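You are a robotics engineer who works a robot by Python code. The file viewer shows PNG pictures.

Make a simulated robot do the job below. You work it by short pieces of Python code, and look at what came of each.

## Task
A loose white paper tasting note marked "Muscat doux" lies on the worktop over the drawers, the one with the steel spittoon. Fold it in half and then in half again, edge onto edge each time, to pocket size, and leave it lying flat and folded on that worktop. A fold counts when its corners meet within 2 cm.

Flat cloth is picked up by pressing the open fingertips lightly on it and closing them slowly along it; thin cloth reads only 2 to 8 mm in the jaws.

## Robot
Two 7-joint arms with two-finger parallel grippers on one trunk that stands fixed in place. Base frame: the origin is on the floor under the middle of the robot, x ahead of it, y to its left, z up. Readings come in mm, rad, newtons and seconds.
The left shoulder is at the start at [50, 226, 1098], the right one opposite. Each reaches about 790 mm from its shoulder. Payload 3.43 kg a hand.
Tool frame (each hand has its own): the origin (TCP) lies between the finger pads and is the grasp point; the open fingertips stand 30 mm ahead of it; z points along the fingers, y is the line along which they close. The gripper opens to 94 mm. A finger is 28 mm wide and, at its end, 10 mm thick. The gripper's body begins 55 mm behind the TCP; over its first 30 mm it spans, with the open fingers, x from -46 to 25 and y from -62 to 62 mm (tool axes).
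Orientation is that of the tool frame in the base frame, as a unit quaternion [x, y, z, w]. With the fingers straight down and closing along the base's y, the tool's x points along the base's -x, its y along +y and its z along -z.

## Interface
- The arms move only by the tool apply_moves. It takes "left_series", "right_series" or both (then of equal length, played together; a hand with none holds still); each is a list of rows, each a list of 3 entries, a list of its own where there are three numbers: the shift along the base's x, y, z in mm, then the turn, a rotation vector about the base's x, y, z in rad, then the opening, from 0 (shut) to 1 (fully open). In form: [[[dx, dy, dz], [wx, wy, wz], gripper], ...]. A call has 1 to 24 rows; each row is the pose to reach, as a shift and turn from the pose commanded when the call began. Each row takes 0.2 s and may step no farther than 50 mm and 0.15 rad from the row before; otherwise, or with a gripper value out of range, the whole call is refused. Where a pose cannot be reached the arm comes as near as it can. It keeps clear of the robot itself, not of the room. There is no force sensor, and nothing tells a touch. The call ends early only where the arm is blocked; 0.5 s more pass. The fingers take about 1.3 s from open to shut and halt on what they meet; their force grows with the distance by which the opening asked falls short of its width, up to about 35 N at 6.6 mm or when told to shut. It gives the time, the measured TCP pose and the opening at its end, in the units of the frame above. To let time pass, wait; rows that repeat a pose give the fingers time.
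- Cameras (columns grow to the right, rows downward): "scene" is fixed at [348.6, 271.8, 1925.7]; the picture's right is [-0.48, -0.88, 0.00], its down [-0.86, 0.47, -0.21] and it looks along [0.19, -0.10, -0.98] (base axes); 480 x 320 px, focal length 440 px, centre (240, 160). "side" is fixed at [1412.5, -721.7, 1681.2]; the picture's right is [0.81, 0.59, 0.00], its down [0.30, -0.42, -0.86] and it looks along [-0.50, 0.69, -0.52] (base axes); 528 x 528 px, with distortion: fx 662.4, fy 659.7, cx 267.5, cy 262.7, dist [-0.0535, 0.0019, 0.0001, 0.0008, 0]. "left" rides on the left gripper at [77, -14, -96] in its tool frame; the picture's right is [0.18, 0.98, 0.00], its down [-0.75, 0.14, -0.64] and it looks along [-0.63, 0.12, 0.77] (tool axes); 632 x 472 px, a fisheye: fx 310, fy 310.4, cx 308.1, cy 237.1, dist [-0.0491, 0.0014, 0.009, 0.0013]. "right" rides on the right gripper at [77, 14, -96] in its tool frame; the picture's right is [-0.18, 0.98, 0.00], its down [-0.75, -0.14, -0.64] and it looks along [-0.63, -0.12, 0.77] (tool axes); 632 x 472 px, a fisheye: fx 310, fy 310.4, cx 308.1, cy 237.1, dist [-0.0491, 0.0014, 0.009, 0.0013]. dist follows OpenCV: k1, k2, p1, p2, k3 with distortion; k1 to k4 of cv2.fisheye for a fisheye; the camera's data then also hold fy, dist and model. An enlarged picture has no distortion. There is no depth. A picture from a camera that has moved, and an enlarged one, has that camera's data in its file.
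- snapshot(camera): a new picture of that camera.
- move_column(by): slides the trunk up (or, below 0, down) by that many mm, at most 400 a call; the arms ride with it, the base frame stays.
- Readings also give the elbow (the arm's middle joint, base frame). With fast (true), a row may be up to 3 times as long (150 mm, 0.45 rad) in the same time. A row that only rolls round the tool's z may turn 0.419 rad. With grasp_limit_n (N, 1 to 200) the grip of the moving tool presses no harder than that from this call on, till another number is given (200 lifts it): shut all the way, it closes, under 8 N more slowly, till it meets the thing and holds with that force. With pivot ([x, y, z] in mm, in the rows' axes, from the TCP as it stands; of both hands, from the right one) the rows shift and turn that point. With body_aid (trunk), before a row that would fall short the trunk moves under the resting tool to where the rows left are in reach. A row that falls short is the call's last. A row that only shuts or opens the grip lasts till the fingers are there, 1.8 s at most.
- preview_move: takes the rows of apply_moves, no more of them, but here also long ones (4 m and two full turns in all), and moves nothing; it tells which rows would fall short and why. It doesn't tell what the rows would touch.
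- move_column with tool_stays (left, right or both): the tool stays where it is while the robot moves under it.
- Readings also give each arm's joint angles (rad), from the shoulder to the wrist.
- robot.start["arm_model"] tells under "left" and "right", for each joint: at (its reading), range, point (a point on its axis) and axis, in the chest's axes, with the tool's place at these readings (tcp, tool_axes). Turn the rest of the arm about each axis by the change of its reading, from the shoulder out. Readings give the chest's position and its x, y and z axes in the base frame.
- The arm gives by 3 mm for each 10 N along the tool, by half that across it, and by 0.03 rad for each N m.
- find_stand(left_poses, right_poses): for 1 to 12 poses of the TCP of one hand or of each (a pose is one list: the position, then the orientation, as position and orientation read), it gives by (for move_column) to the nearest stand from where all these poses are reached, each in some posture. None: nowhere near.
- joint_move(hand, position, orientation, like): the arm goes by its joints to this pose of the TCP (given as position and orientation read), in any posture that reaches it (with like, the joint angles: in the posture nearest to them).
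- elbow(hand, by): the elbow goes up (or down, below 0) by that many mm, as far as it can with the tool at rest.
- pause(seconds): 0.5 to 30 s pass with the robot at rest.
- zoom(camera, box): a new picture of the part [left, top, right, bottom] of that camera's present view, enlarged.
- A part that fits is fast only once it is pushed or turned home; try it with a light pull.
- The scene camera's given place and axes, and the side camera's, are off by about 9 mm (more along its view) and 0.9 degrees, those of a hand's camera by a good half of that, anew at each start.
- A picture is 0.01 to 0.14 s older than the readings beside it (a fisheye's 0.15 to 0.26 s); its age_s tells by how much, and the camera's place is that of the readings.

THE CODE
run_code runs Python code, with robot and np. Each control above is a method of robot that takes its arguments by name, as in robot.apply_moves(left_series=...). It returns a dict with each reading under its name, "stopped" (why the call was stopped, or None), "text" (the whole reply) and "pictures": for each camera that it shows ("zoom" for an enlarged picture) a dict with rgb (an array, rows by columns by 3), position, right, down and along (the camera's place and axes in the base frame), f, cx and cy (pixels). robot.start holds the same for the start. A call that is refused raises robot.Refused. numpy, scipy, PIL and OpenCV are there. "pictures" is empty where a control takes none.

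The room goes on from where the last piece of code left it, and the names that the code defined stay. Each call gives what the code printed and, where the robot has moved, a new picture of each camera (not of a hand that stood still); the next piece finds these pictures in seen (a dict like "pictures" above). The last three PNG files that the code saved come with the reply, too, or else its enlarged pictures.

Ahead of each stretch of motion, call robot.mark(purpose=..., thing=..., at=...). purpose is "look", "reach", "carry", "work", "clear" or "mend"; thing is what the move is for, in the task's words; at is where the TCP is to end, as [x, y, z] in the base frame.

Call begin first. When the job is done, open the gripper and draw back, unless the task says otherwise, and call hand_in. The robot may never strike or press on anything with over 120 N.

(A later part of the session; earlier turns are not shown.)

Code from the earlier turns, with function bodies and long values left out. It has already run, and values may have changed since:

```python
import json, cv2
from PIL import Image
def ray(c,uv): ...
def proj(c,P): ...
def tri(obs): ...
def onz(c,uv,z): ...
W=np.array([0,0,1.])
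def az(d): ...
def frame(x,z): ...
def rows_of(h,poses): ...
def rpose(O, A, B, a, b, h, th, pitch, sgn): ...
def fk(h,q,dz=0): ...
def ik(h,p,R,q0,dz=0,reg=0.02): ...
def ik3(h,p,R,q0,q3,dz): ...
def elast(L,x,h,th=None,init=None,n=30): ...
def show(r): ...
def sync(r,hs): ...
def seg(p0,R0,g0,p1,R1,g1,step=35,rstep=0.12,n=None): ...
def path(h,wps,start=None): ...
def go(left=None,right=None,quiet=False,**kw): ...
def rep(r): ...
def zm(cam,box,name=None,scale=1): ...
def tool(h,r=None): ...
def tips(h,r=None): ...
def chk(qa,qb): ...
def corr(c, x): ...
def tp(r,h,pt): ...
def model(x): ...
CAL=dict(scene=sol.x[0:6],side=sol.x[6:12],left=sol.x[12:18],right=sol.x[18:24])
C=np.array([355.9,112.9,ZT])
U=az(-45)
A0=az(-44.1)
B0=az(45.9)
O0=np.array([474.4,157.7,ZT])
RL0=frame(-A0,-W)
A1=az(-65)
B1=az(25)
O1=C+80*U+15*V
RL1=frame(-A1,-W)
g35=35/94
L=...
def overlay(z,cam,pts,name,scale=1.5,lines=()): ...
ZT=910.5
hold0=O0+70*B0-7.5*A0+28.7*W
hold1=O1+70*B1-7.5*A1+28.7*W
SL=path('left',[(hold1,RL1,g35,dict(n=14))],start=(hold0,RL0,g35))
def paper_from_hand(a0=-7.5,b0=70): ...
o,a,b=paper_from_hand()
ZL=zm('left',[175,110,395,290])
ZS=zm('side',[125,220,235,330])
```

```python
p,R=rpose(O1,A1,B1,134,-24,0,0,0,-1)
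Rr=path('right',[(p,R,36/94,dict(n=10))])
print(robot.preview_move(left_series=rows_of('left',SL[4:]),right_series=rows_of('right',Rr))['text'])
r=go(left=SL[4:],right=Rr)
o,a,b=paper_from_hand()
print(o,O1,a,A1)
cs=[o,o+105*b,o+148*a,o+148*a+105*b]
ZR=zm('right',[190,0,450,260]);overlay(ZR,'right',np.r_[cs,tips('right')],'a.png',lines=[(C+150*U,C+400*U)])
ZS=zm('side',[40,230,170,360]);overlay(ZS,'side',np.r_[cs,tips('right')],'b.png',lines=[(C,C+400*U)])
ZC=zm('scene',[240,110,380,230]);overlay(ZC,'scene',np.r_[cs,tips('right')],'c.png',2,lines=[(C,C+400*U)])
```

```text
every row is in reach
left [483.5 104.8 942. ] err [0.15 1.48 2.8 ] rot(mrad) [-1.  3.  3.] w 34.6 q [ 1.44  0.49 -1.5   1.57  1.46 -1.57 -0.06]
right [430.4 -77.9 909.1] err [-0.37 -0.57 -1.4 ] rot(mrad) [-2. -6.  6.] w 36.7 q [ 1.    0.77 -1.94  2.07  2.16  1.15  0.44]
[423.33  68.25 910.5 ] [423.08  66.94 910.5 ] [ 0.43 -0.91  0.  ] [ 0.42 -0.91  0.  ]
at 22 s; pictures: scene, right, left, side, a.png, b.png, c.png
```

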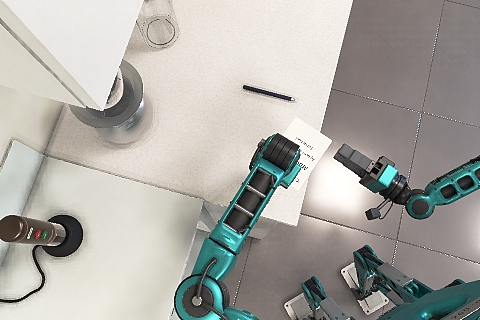

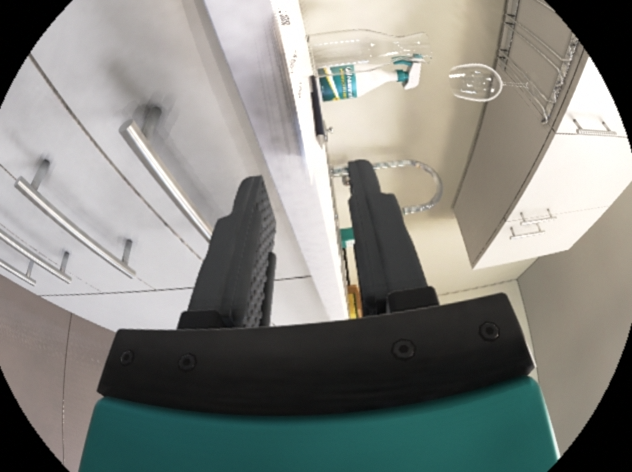

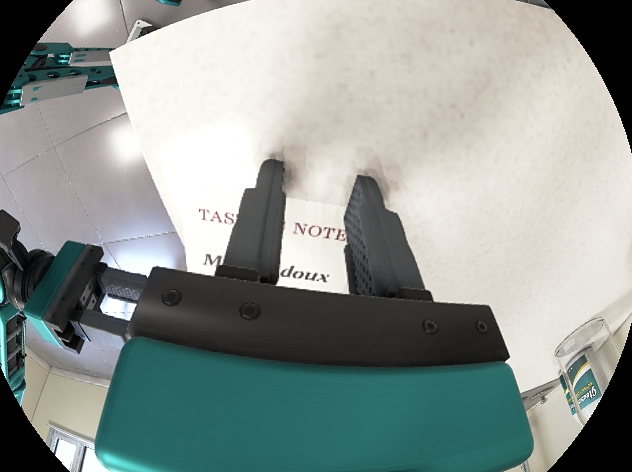

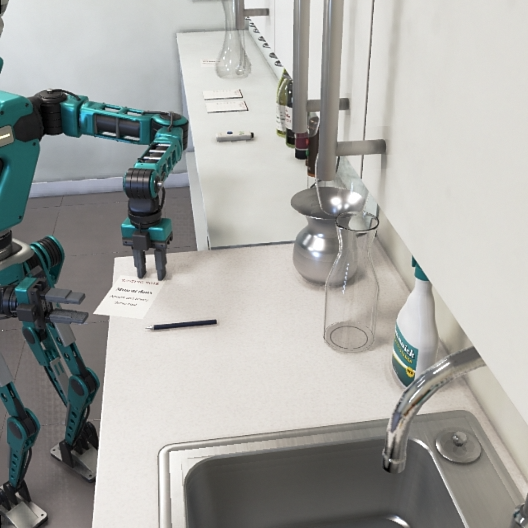

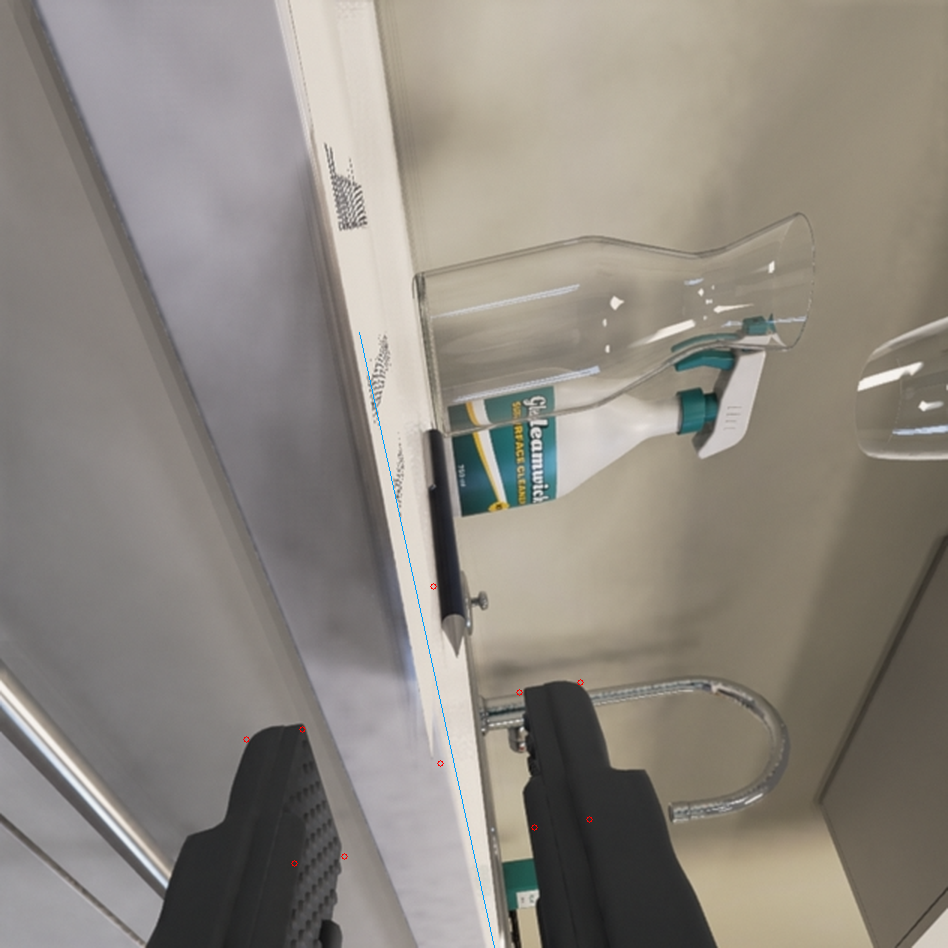

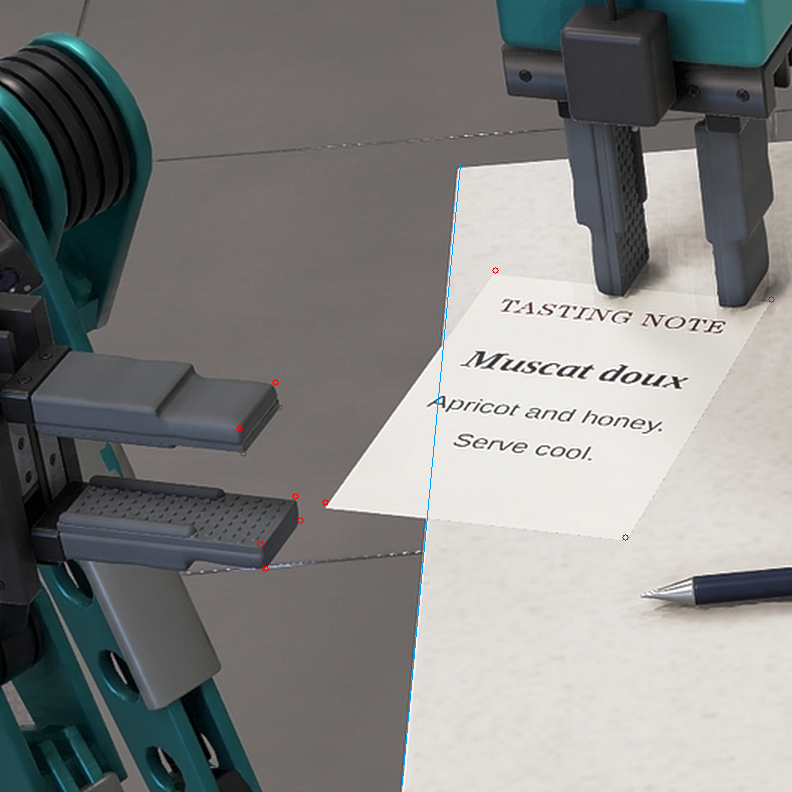

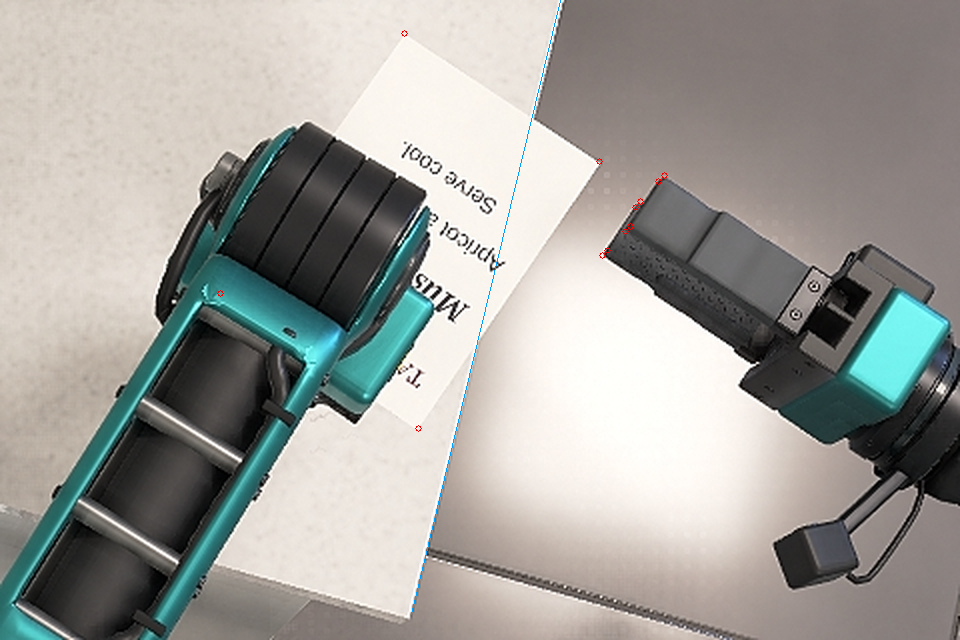

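```python
O1=np.array([423.5,67.3,ZT])
p,R=rpose(O1,A1,B1,134,22,0.8,0,0,-1)
robot.mark(purpose='reach',thing='tasting note',at=list(map(float,p)))
Rr=path('right',[(p,R,20/94,dict(n=4)),(p,R,0,dict(n=1))])
r=go(right=Rr)
def views(cs=None,side=[60,230,190,360],scene=[240,110,380,230],hand=None):
    cs=np.array(cs) if cs is not None else np.zeros((0,3))
    out={}
    out['side']=zm('side',side);overlay(out['side'],'side',np.r_[cs,tips('right')],'b.png',1.7)
    out['scene']=zm('scene',scene);overlay(out['scene'],'scene',np.r_[cs,tips('right')],'c.png',2)
    if hand:
        out[hand[0]]=zm(*hand);overlay(out[hand[0]],hand[0],np.r_[cs,tips('right')],'a.png',1.5)
    return out
cs=[O1,O1+105*B1,O1+148*A1,O1+148*A1+105*B1]
v=views(cs,hand=('right',[190,0,450,260]))
```

```text
left [483.5 104.7 942. ] err [0.15 1.38 2.8 ] rot(mrad) [-1. -2.  3.] w 34.6 q [ 1.44  0.49 -1.5   1.57  1.45 -1.57 -0.06]
right [471.6 -58.1 911.8] err [-1.28 -0.57  0.5 ] rot(mrad) [ 3.  2. -4.] w 1.6 q [ 1.04  0.68 -1.9   1.95  2.24  1.1   0.46]
at 24 s; pictures: scene, right, side, b.png, c.png, a.png
```

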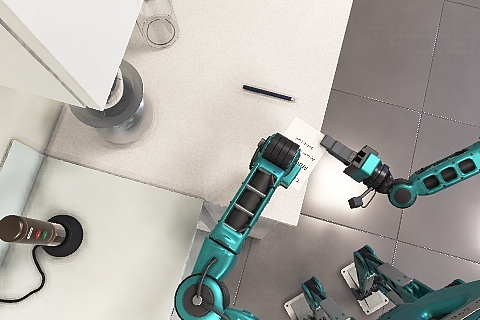

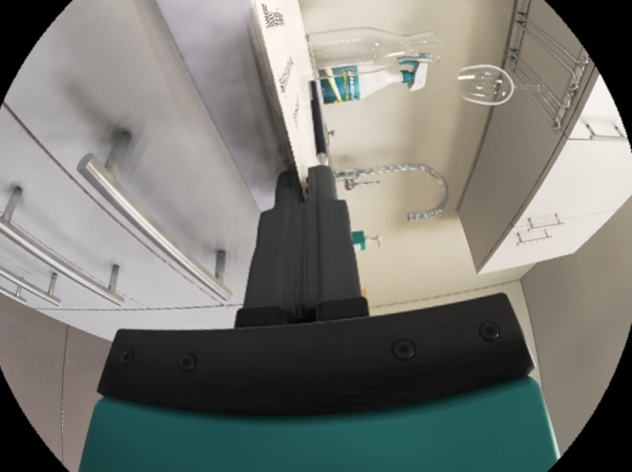

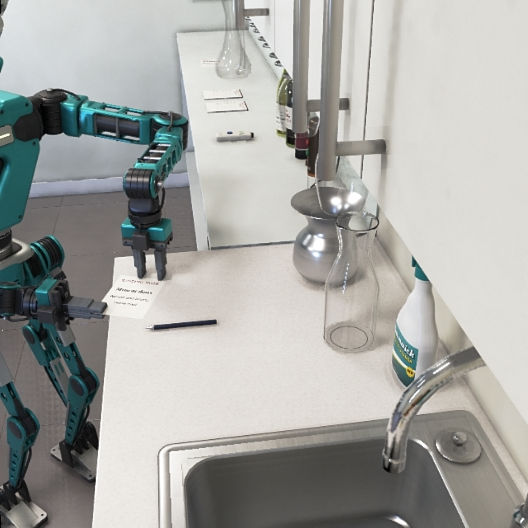

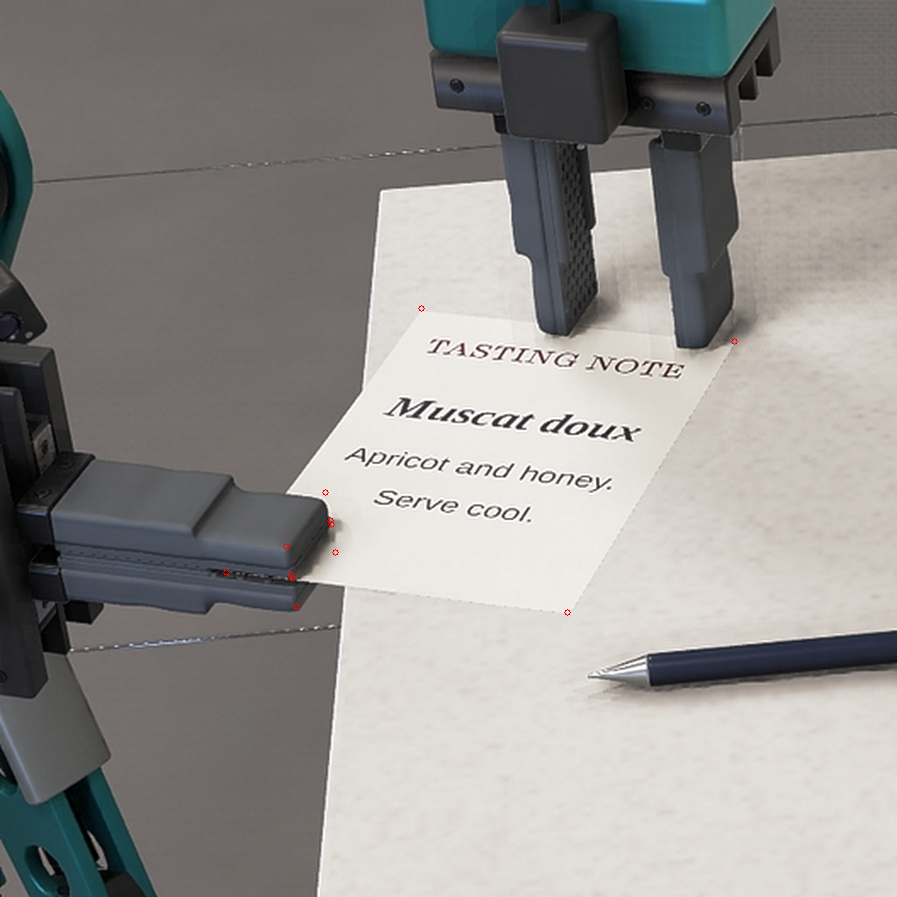

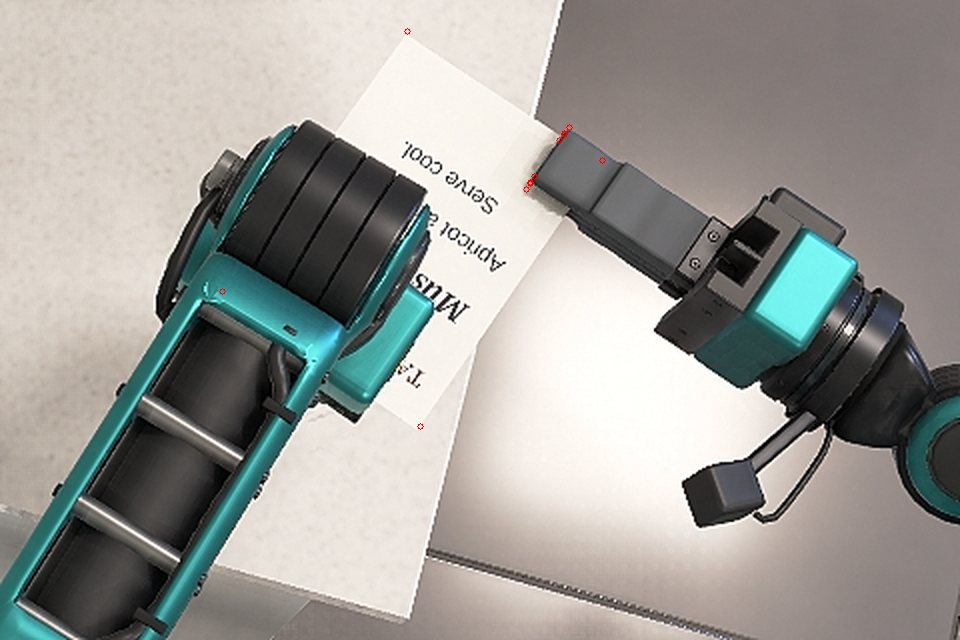

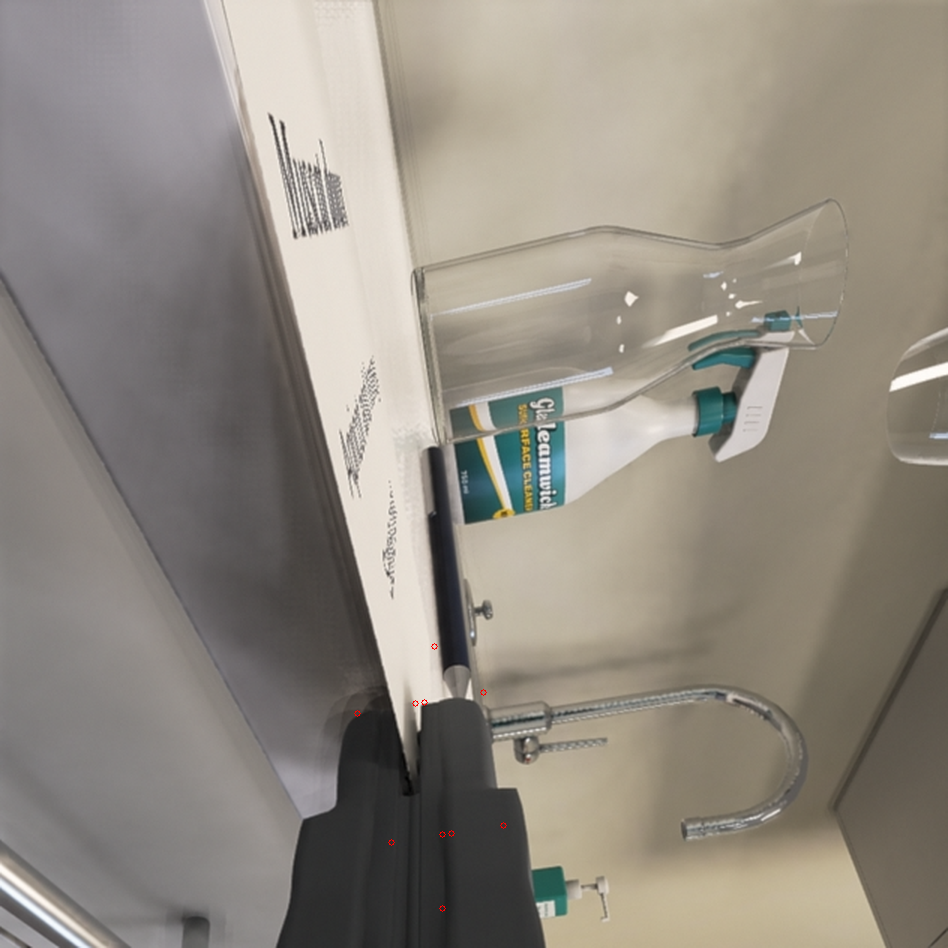

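```python
from scipy.interpolate import PchipInterpolator
KP=np.array([(134,0.8,0),(133,8,8),(131.3,15,17),(125,31,36),(113,46,59),(97,56,81),(81,60,103),(64,58,127),(48,50,152),(35,38,171),(27,24,178),(22,15,180)])
def turn(O,A,B,KP,i0,i1,b=22,pitch=0.12,dth=7.5,dl=8):
    sarc=np.r_[0,np.cumsum(np.maximum(np.linalg.norm(np.diff(KP[:,:2],axis=0),axis=1)/dl,np.abs(np.diff(KP[:,2]))/dth))]
    f=PchipInterpolator(sarc,KP);n=int(np.ceil(sarc[i1]-sarc[i0]))
    return [(*rpose(O,A,B,a,b,h,np.radians(t),pitch*(t/180)**2,-1),0.) for a,h,t in f(np.linspace(sarc[i0],sarc[i1],n+1)[1:])]
T=turn(O1,A1,B1,KP,0,6);Tall=turn(O1,A1,B1,KP,0,11)
print(len(T),robot.preview_move(right_series=rows_of('right',Tall[1::2]))['text'])
robot.mark(purpose='work',thing='tasting note, first fold',at=list(map(float,Tall[-1][0])))
r=go(right=T)
v=views(cs,side=[60,210,190,340],hand=('left',[100,100,400,330]))
```

```text
14 every row is in reach
left [483.5 104.6 942. ] err [0.15 1.28 2.8 ] rot(mrad) [-1. -2.  3.] w 34.6 q [ 1.44  0.49 -1.5   1.57  1.46 -1.58 -0.06]
right [451.1  -9.6 970.6] err [ 0.6  -0.12 -1.08] rot(mrad) [-0.  4. -2.] w 1.6 q [ 1.39  0.48 -2.1   2.13  2.6   1.36 -1.38]
at 27 s; pictures: scene, right, side, b.png, c.png, a.png
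```

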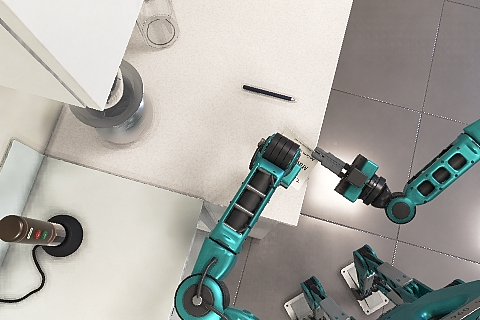

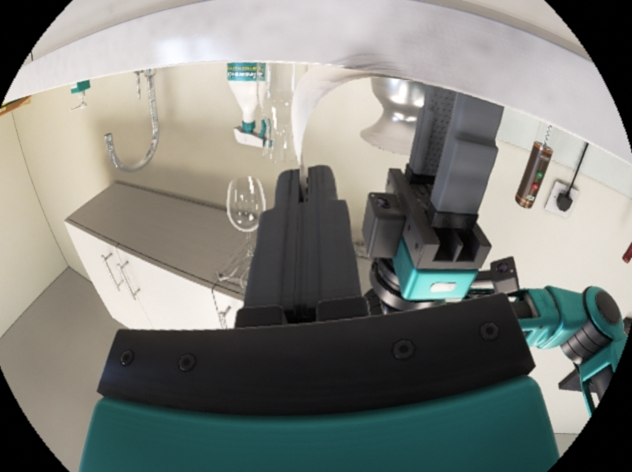

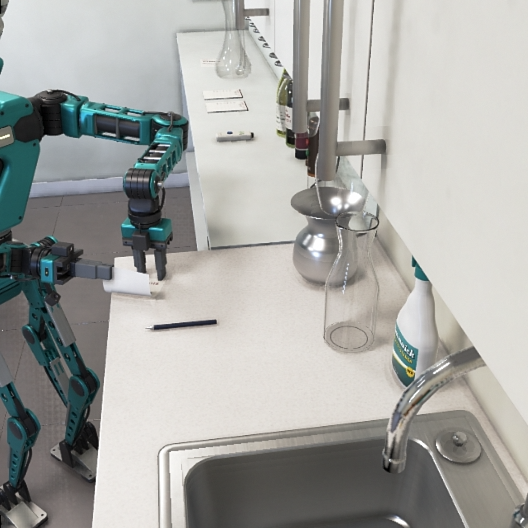

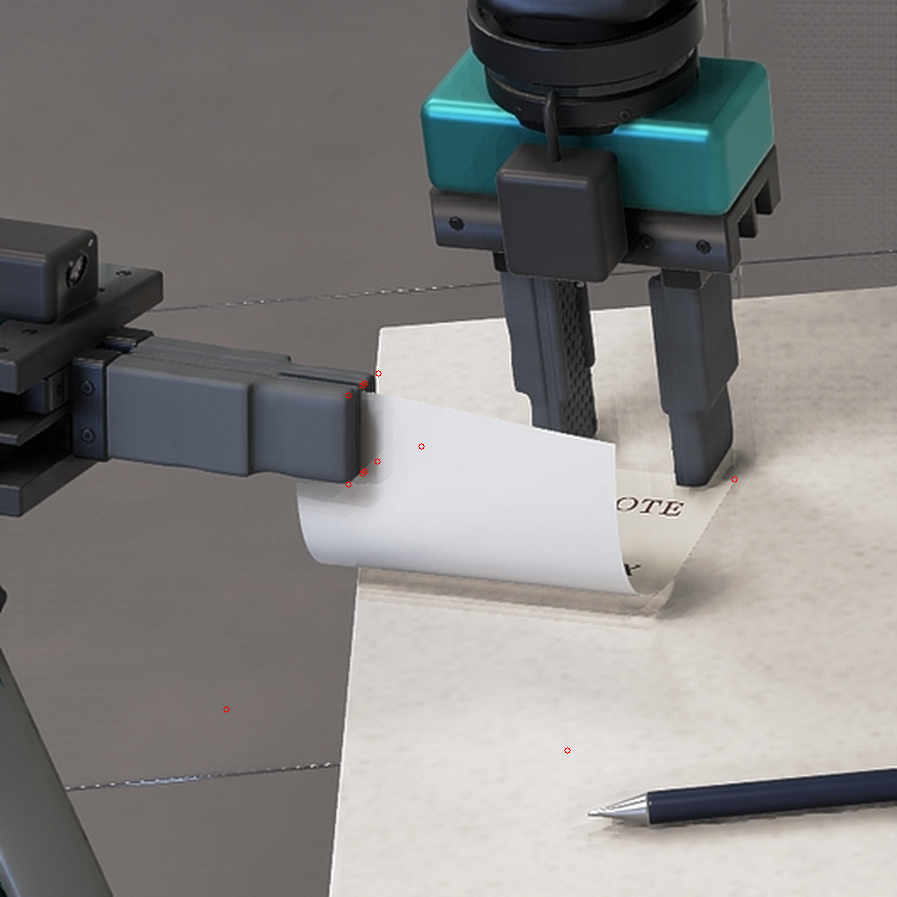

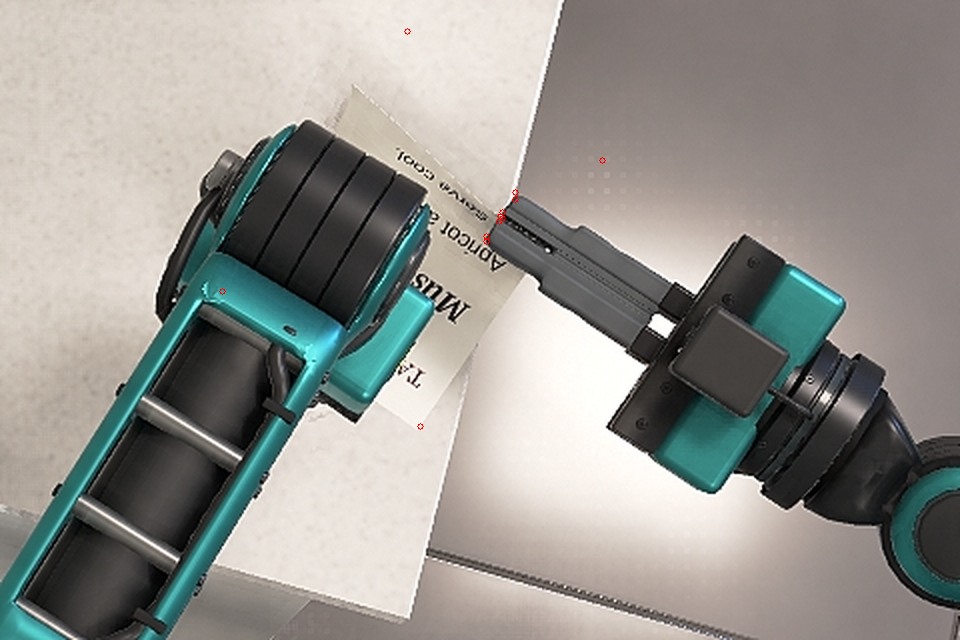

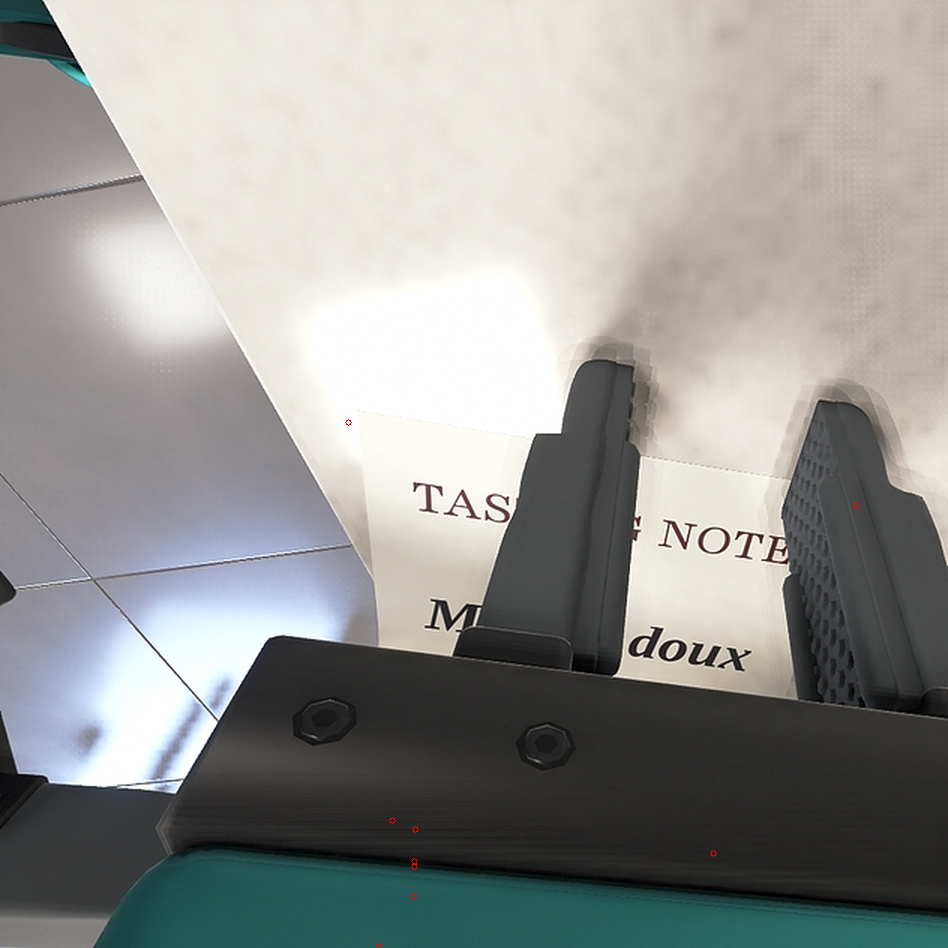

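```python
T=turn(O1,A1,B1,KP,6,11)
r=go(right=T)
v=views(cs,side=[60,210,190,340],hand=('left',[100,100,400,330]))
```

```text
left [483.5 104.6 942. ] err [0.15 1.28 2.8 ] rot(mrad) [-1. -2.  3.] w 34.6 q [ 1.43  0.49 -1.51  1.57  1.45 -1.57 -0.06]
right [426.1  43.5 928.5] err [ 0.36 -0.57 -0.59] rot(mrad) [ 2.  1. -0.] w 1.6 q [ 1.34  0.24 -2.17  2.01  2.7   1.48 -2.69]
at 30 s; pictures: scene, right, side, b.png, c.png, a.png
```

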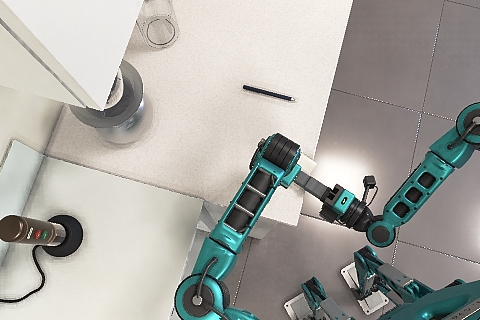

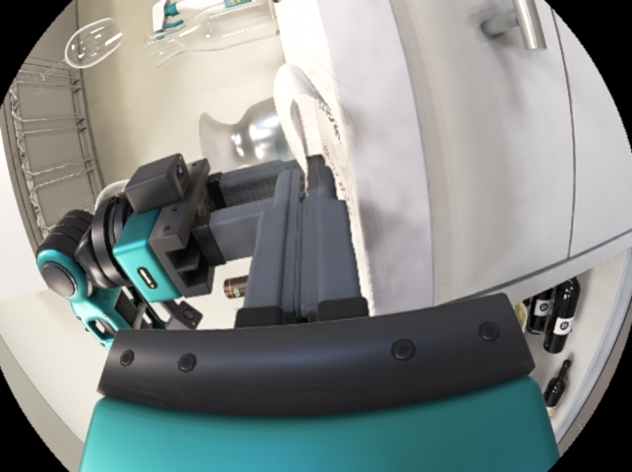

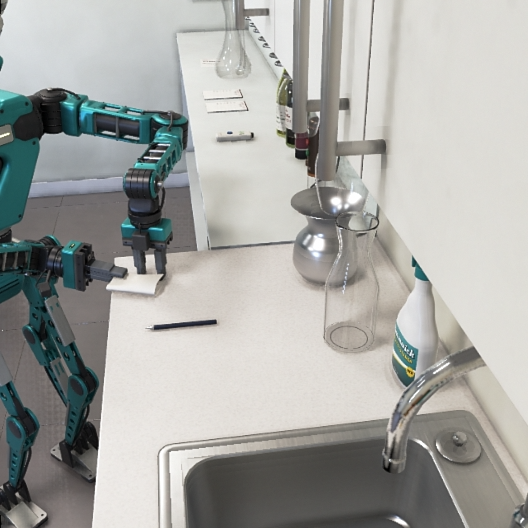

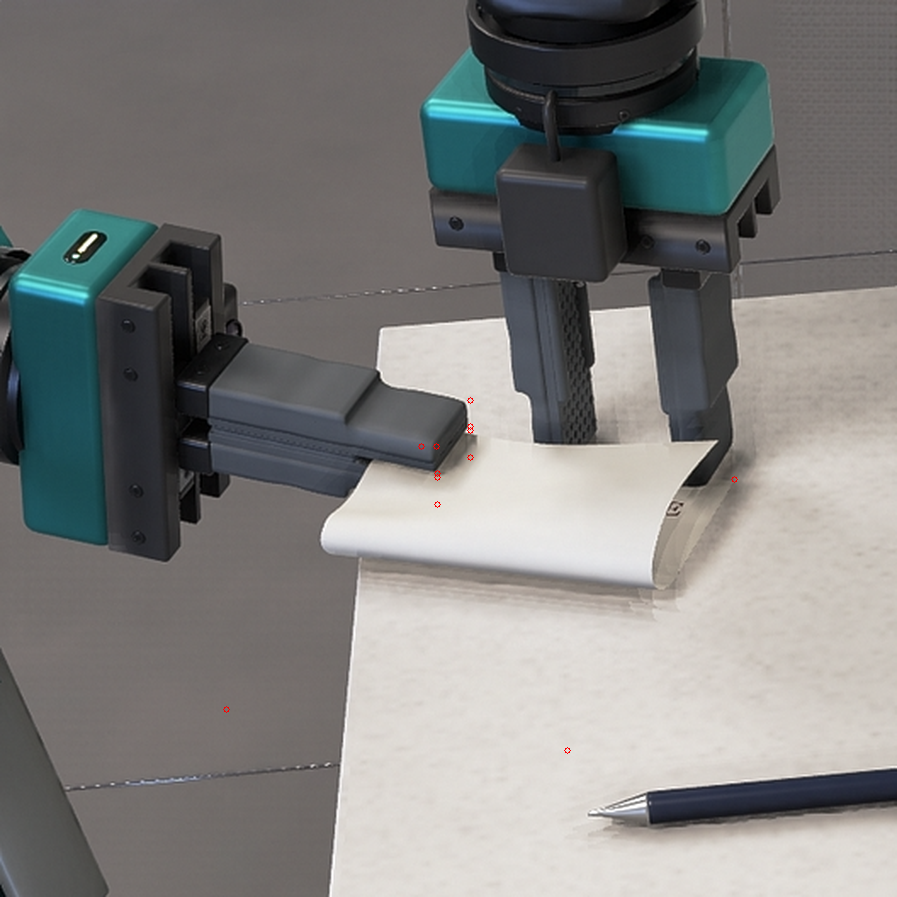

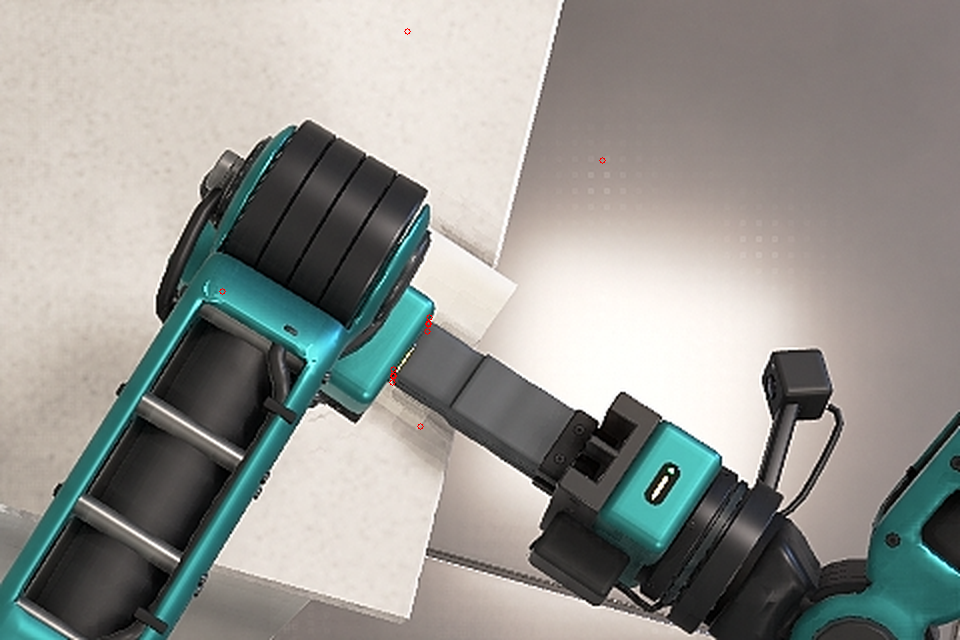

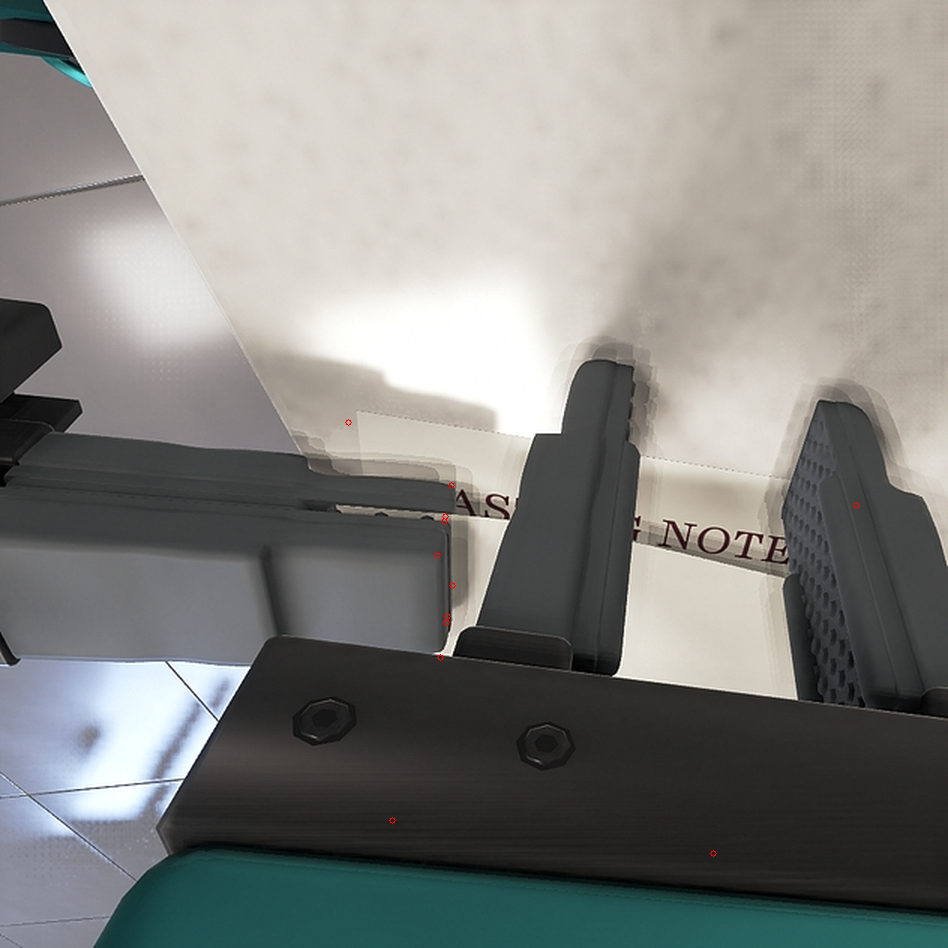

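```python
zs=zm('side',[100,245,175,320],'b.png',1.8)
zr=zm('right',[230,40,400,240],'c.png',1.5)
zl=zm('left',[170,160,370,310],'a.png',1.5)
def abh(P,O=None,A=None,B=None):
    O=O1 if O is None else O;A=A1 if A is None else A;B=B1 if B is None else B
    d=np.array(P)-O;return np.array([d@A,d@B,d[...,2]]).T
print(abh(tips('left')),abh(tips('right')))
```

```text
[[-22.35  52.83   1.46]
 [  5.65  52.91   1.51]
 [-22.32  42.83   1.45]
 [  5.68  42.91   1.49]
 [-22.45  87.43   1.49]
 [  5.55  87.51   1.54]
 [-22.48  97.43   1.51]
 [  5.52  97.51   1.55]] [[36.68 22.17 15.16]
 [ 8.68 22.18 15.22]
 [36.7  23.37 25.09]
 [ 8.7  23.38 25.15]
 [36.67 21.98 13.57]
 [ 8.67 21.99 13.63]
 [36.65 20.78  3.65]
 [ 8.65 20.79  3.7 ]]
at 30 s; pictures: b.png, c.png, a.png
```

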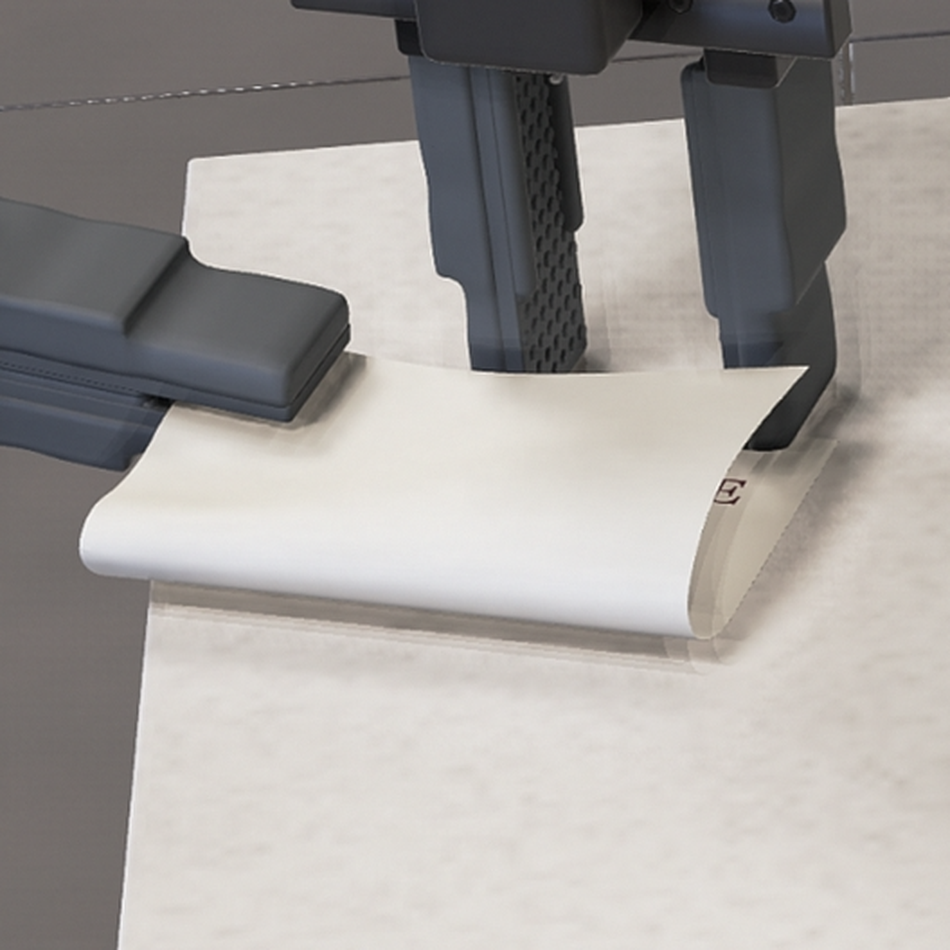

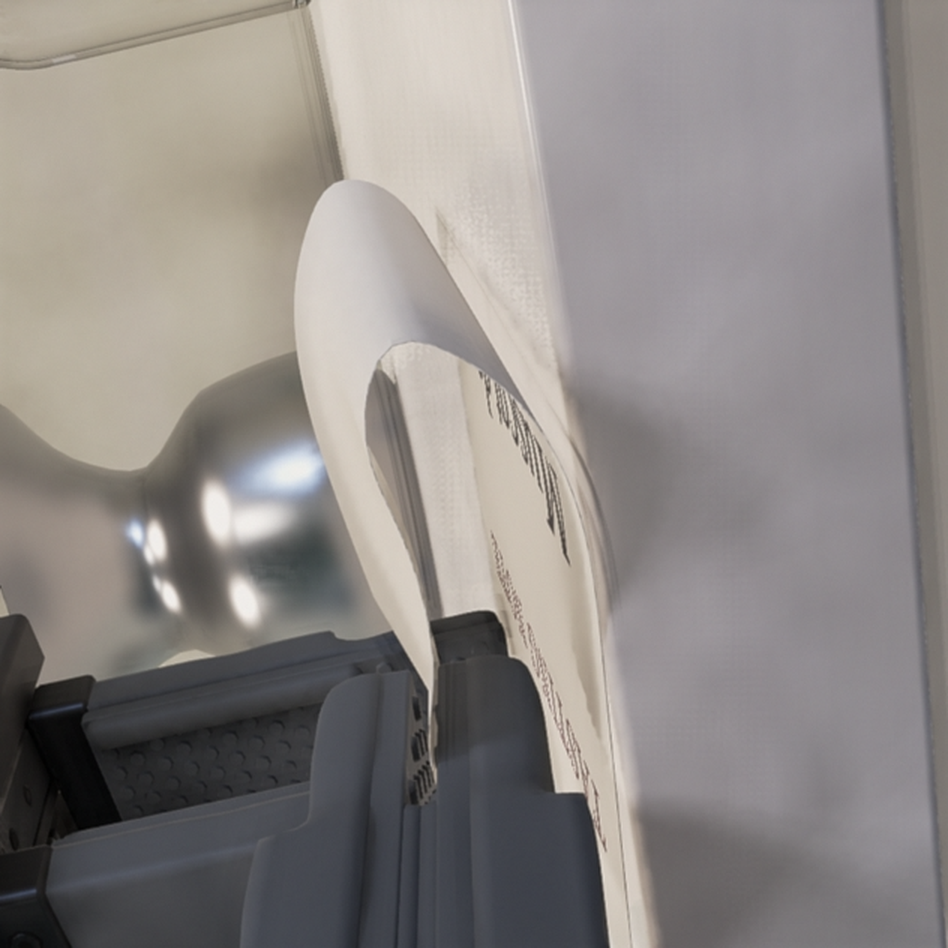

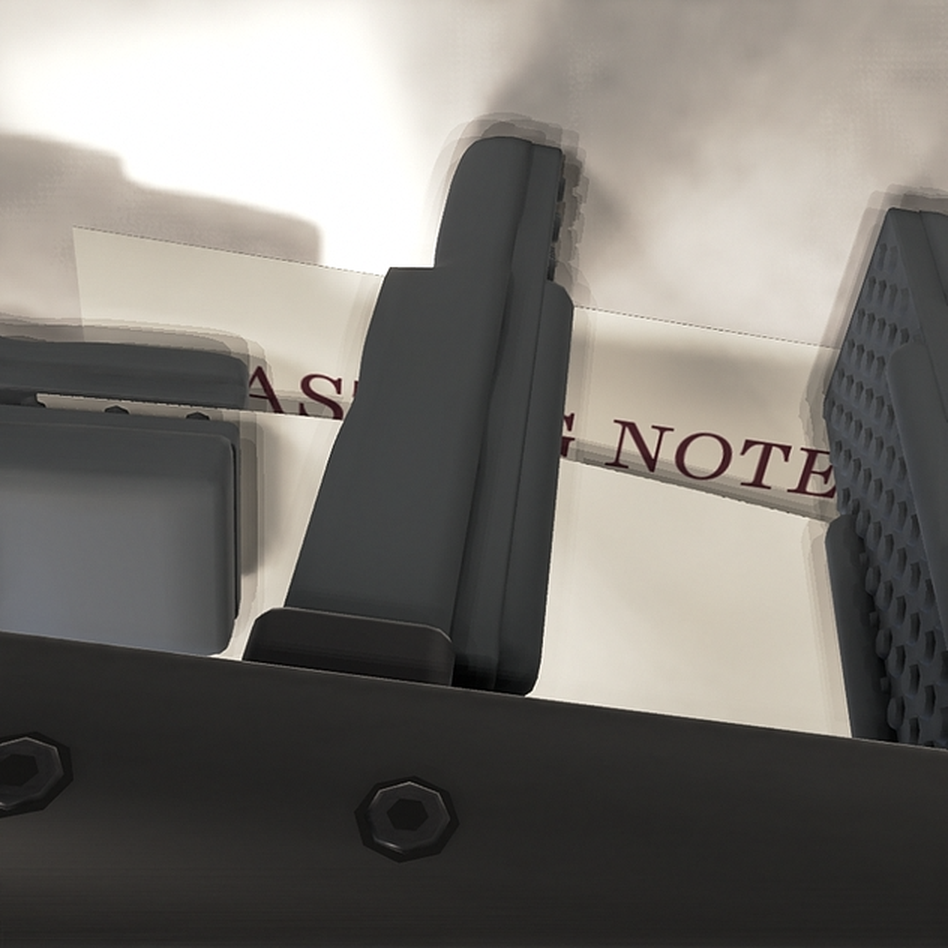

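```python
Rr=[(*rpose(O1,A1,B1,19.6,22,13.5,np.pi,0.12,-1),0.),(*rpose(O1,A1,B1,19.0,22,10.3,np.pi,0.12,-1),0.)]
r=go(right=Rr)
print(abh(tips('right')))
zs=zm('side',[100,245,175,320],'b.png',1.5)
zr=zm('right',[230,40,400,240],'c.png',1.3)
zl=zm('left',[170,160,370,310],'a.png',1.3)
```

```text
left [483.4 104.6 942. ] err [0.05 1.28 2.8 ] rot(mrad) [ 1. -3.  1.] w 34.7 q [ 1.43  0.49 -1.51  1.57  1.45 -1.57 -0.07]
right [423.9  46.9 925.9] err [-0.57  0.11  1.51] rot(mrad) [ 2. -6. -1.] w 1.6 q [ 1.33  0.23 -2.17  2.    2.7   1.49 -2.69]
[[32.69 21.62 12.79]
 [ 4.69 21.65 12.78]
 [32.69 22.76 22.73]
 [ 4.69 22.79 22.71]
 [32.69 21.44 11.2 ]
 [ 4.69 21.47 11.19]
 [32.69 20.31  1.27]
 [ 4.69 20.33  1.25]]
at 31 s; pictures: scene, side, b.png, c.png, a.png
```

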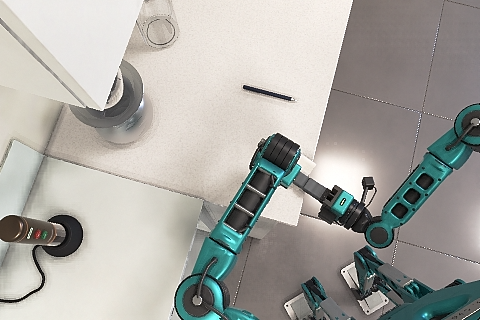

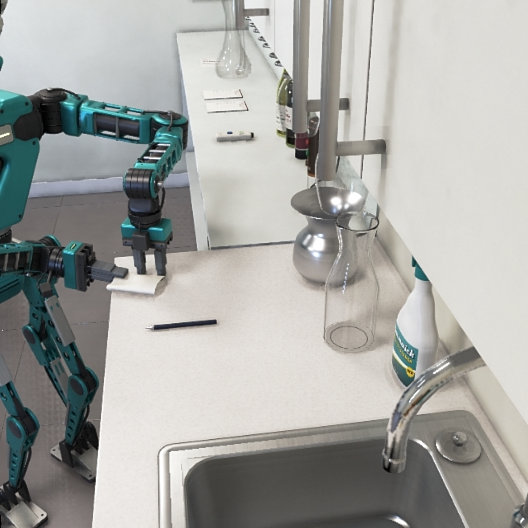

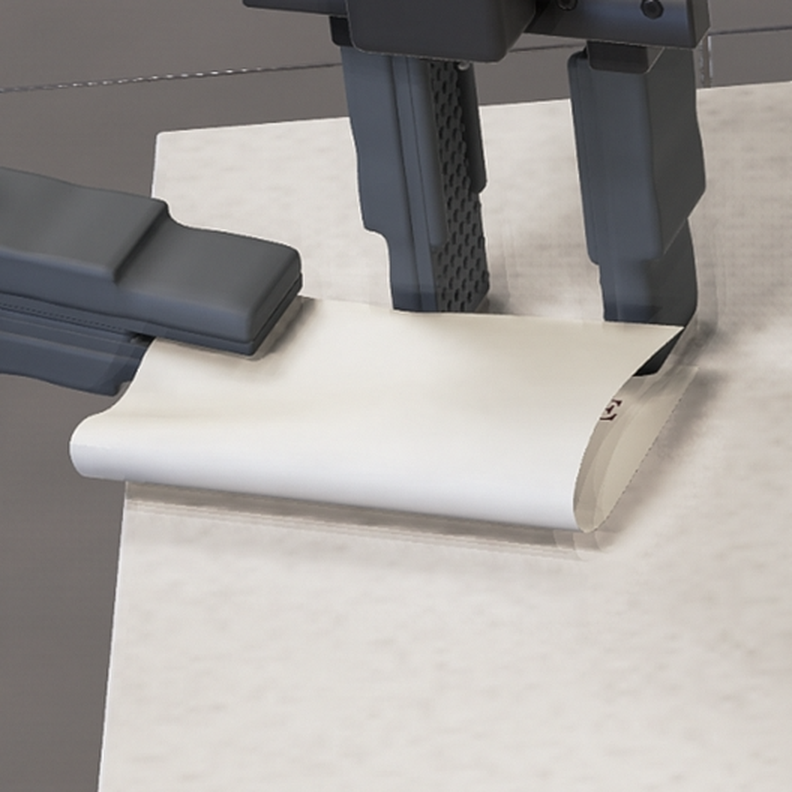

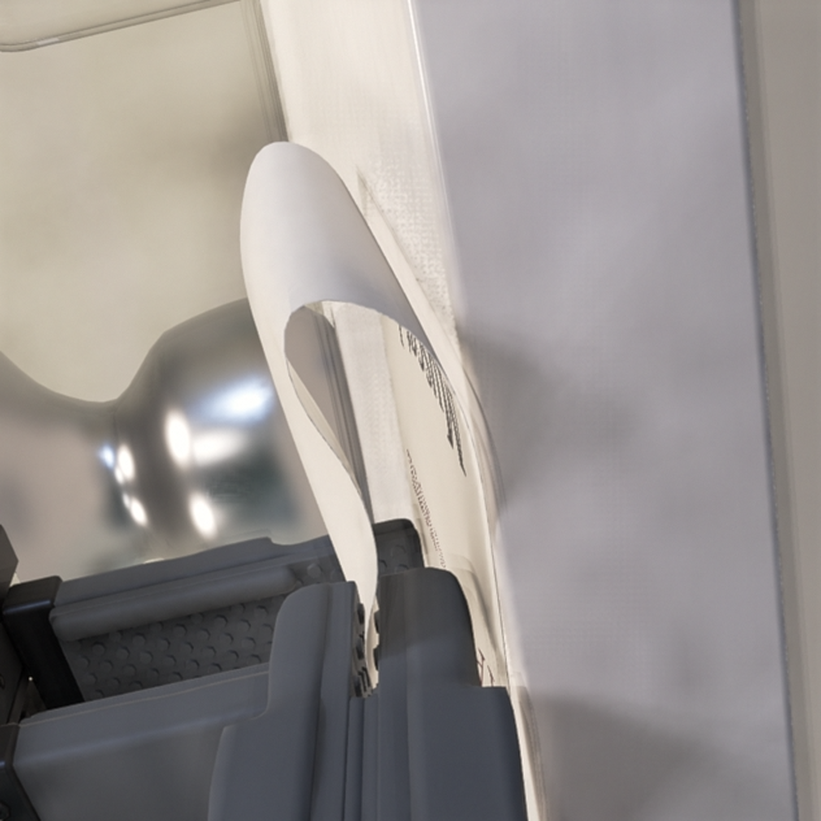

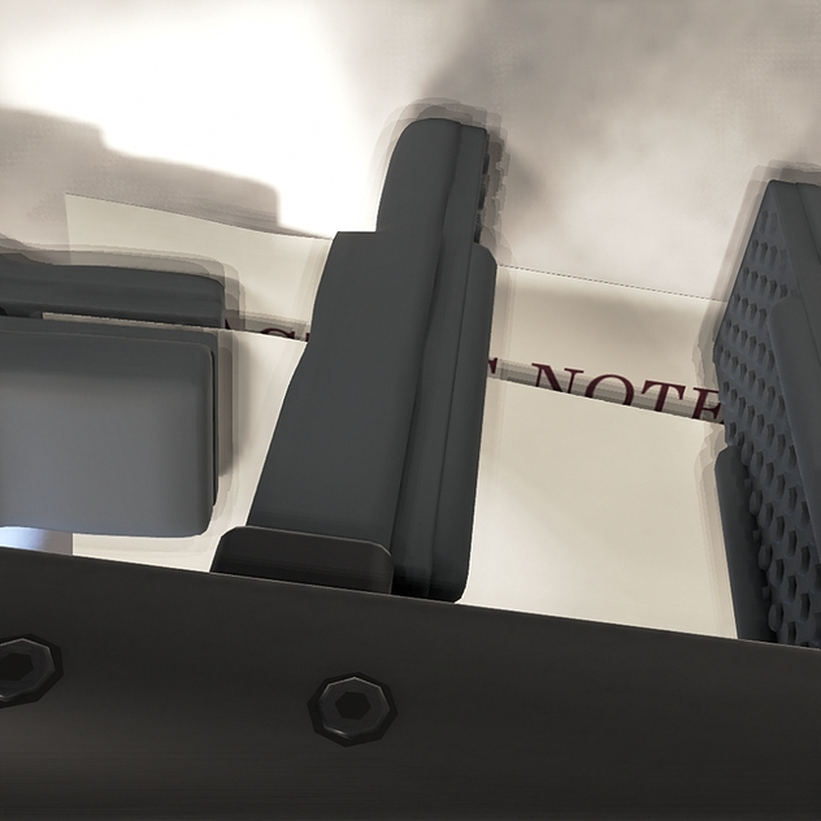

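```python
def lp(a,b,h,O=None,A=None,B=None):
    O=O1 if O is None else O;A=A1 if A is None else A;B=B1 if B is None else B
    return O+a*A+b*B+(h+30)*W
robot.mark(purpose='work',thing='tasting note, crease of the first fold',at=list(map(float,lp(68,57,3))))
L=[(lp(-8,69.5,5),RL1,g35),(lp(-11,69,16),RL1,g35),(lp(-8,68,32),RL1,.3),(lp(8,65,44),RL1,.2),(lp(32,61,47),RL1,.1),(lp(55,58,43),RL1,0.02),(lp(67,57,34),RL1,0.02)]
r=go(left=L)
zs=zm('side',[95,240,180,325],'b.png',1.5)
zr=zm('right',[200,10,400,240],'c.png',1.3)
zl=zm('left',[130,40,430,310],'a.png',1.5)
```

```text
left [502.1  30.2 972.8] err [-1.37 -0.47 -1.7 ] rot(mrad) [ 2. -1.  1.] w 1.7 q [ 1.49  0.25 -1.47  1.34  1.47 -1.63 -0.05]
right [424.   47.3 925.9] err [-0.47  0.51  1.51] rot(mrad) [ 3. -7. -0.] w 1.6 q [ 1.33  0.23 -2.17  2.    2.69  1.49 -2.69]
at 33 s; pictures: scene, left, side, b.png, c.png, a.png
```

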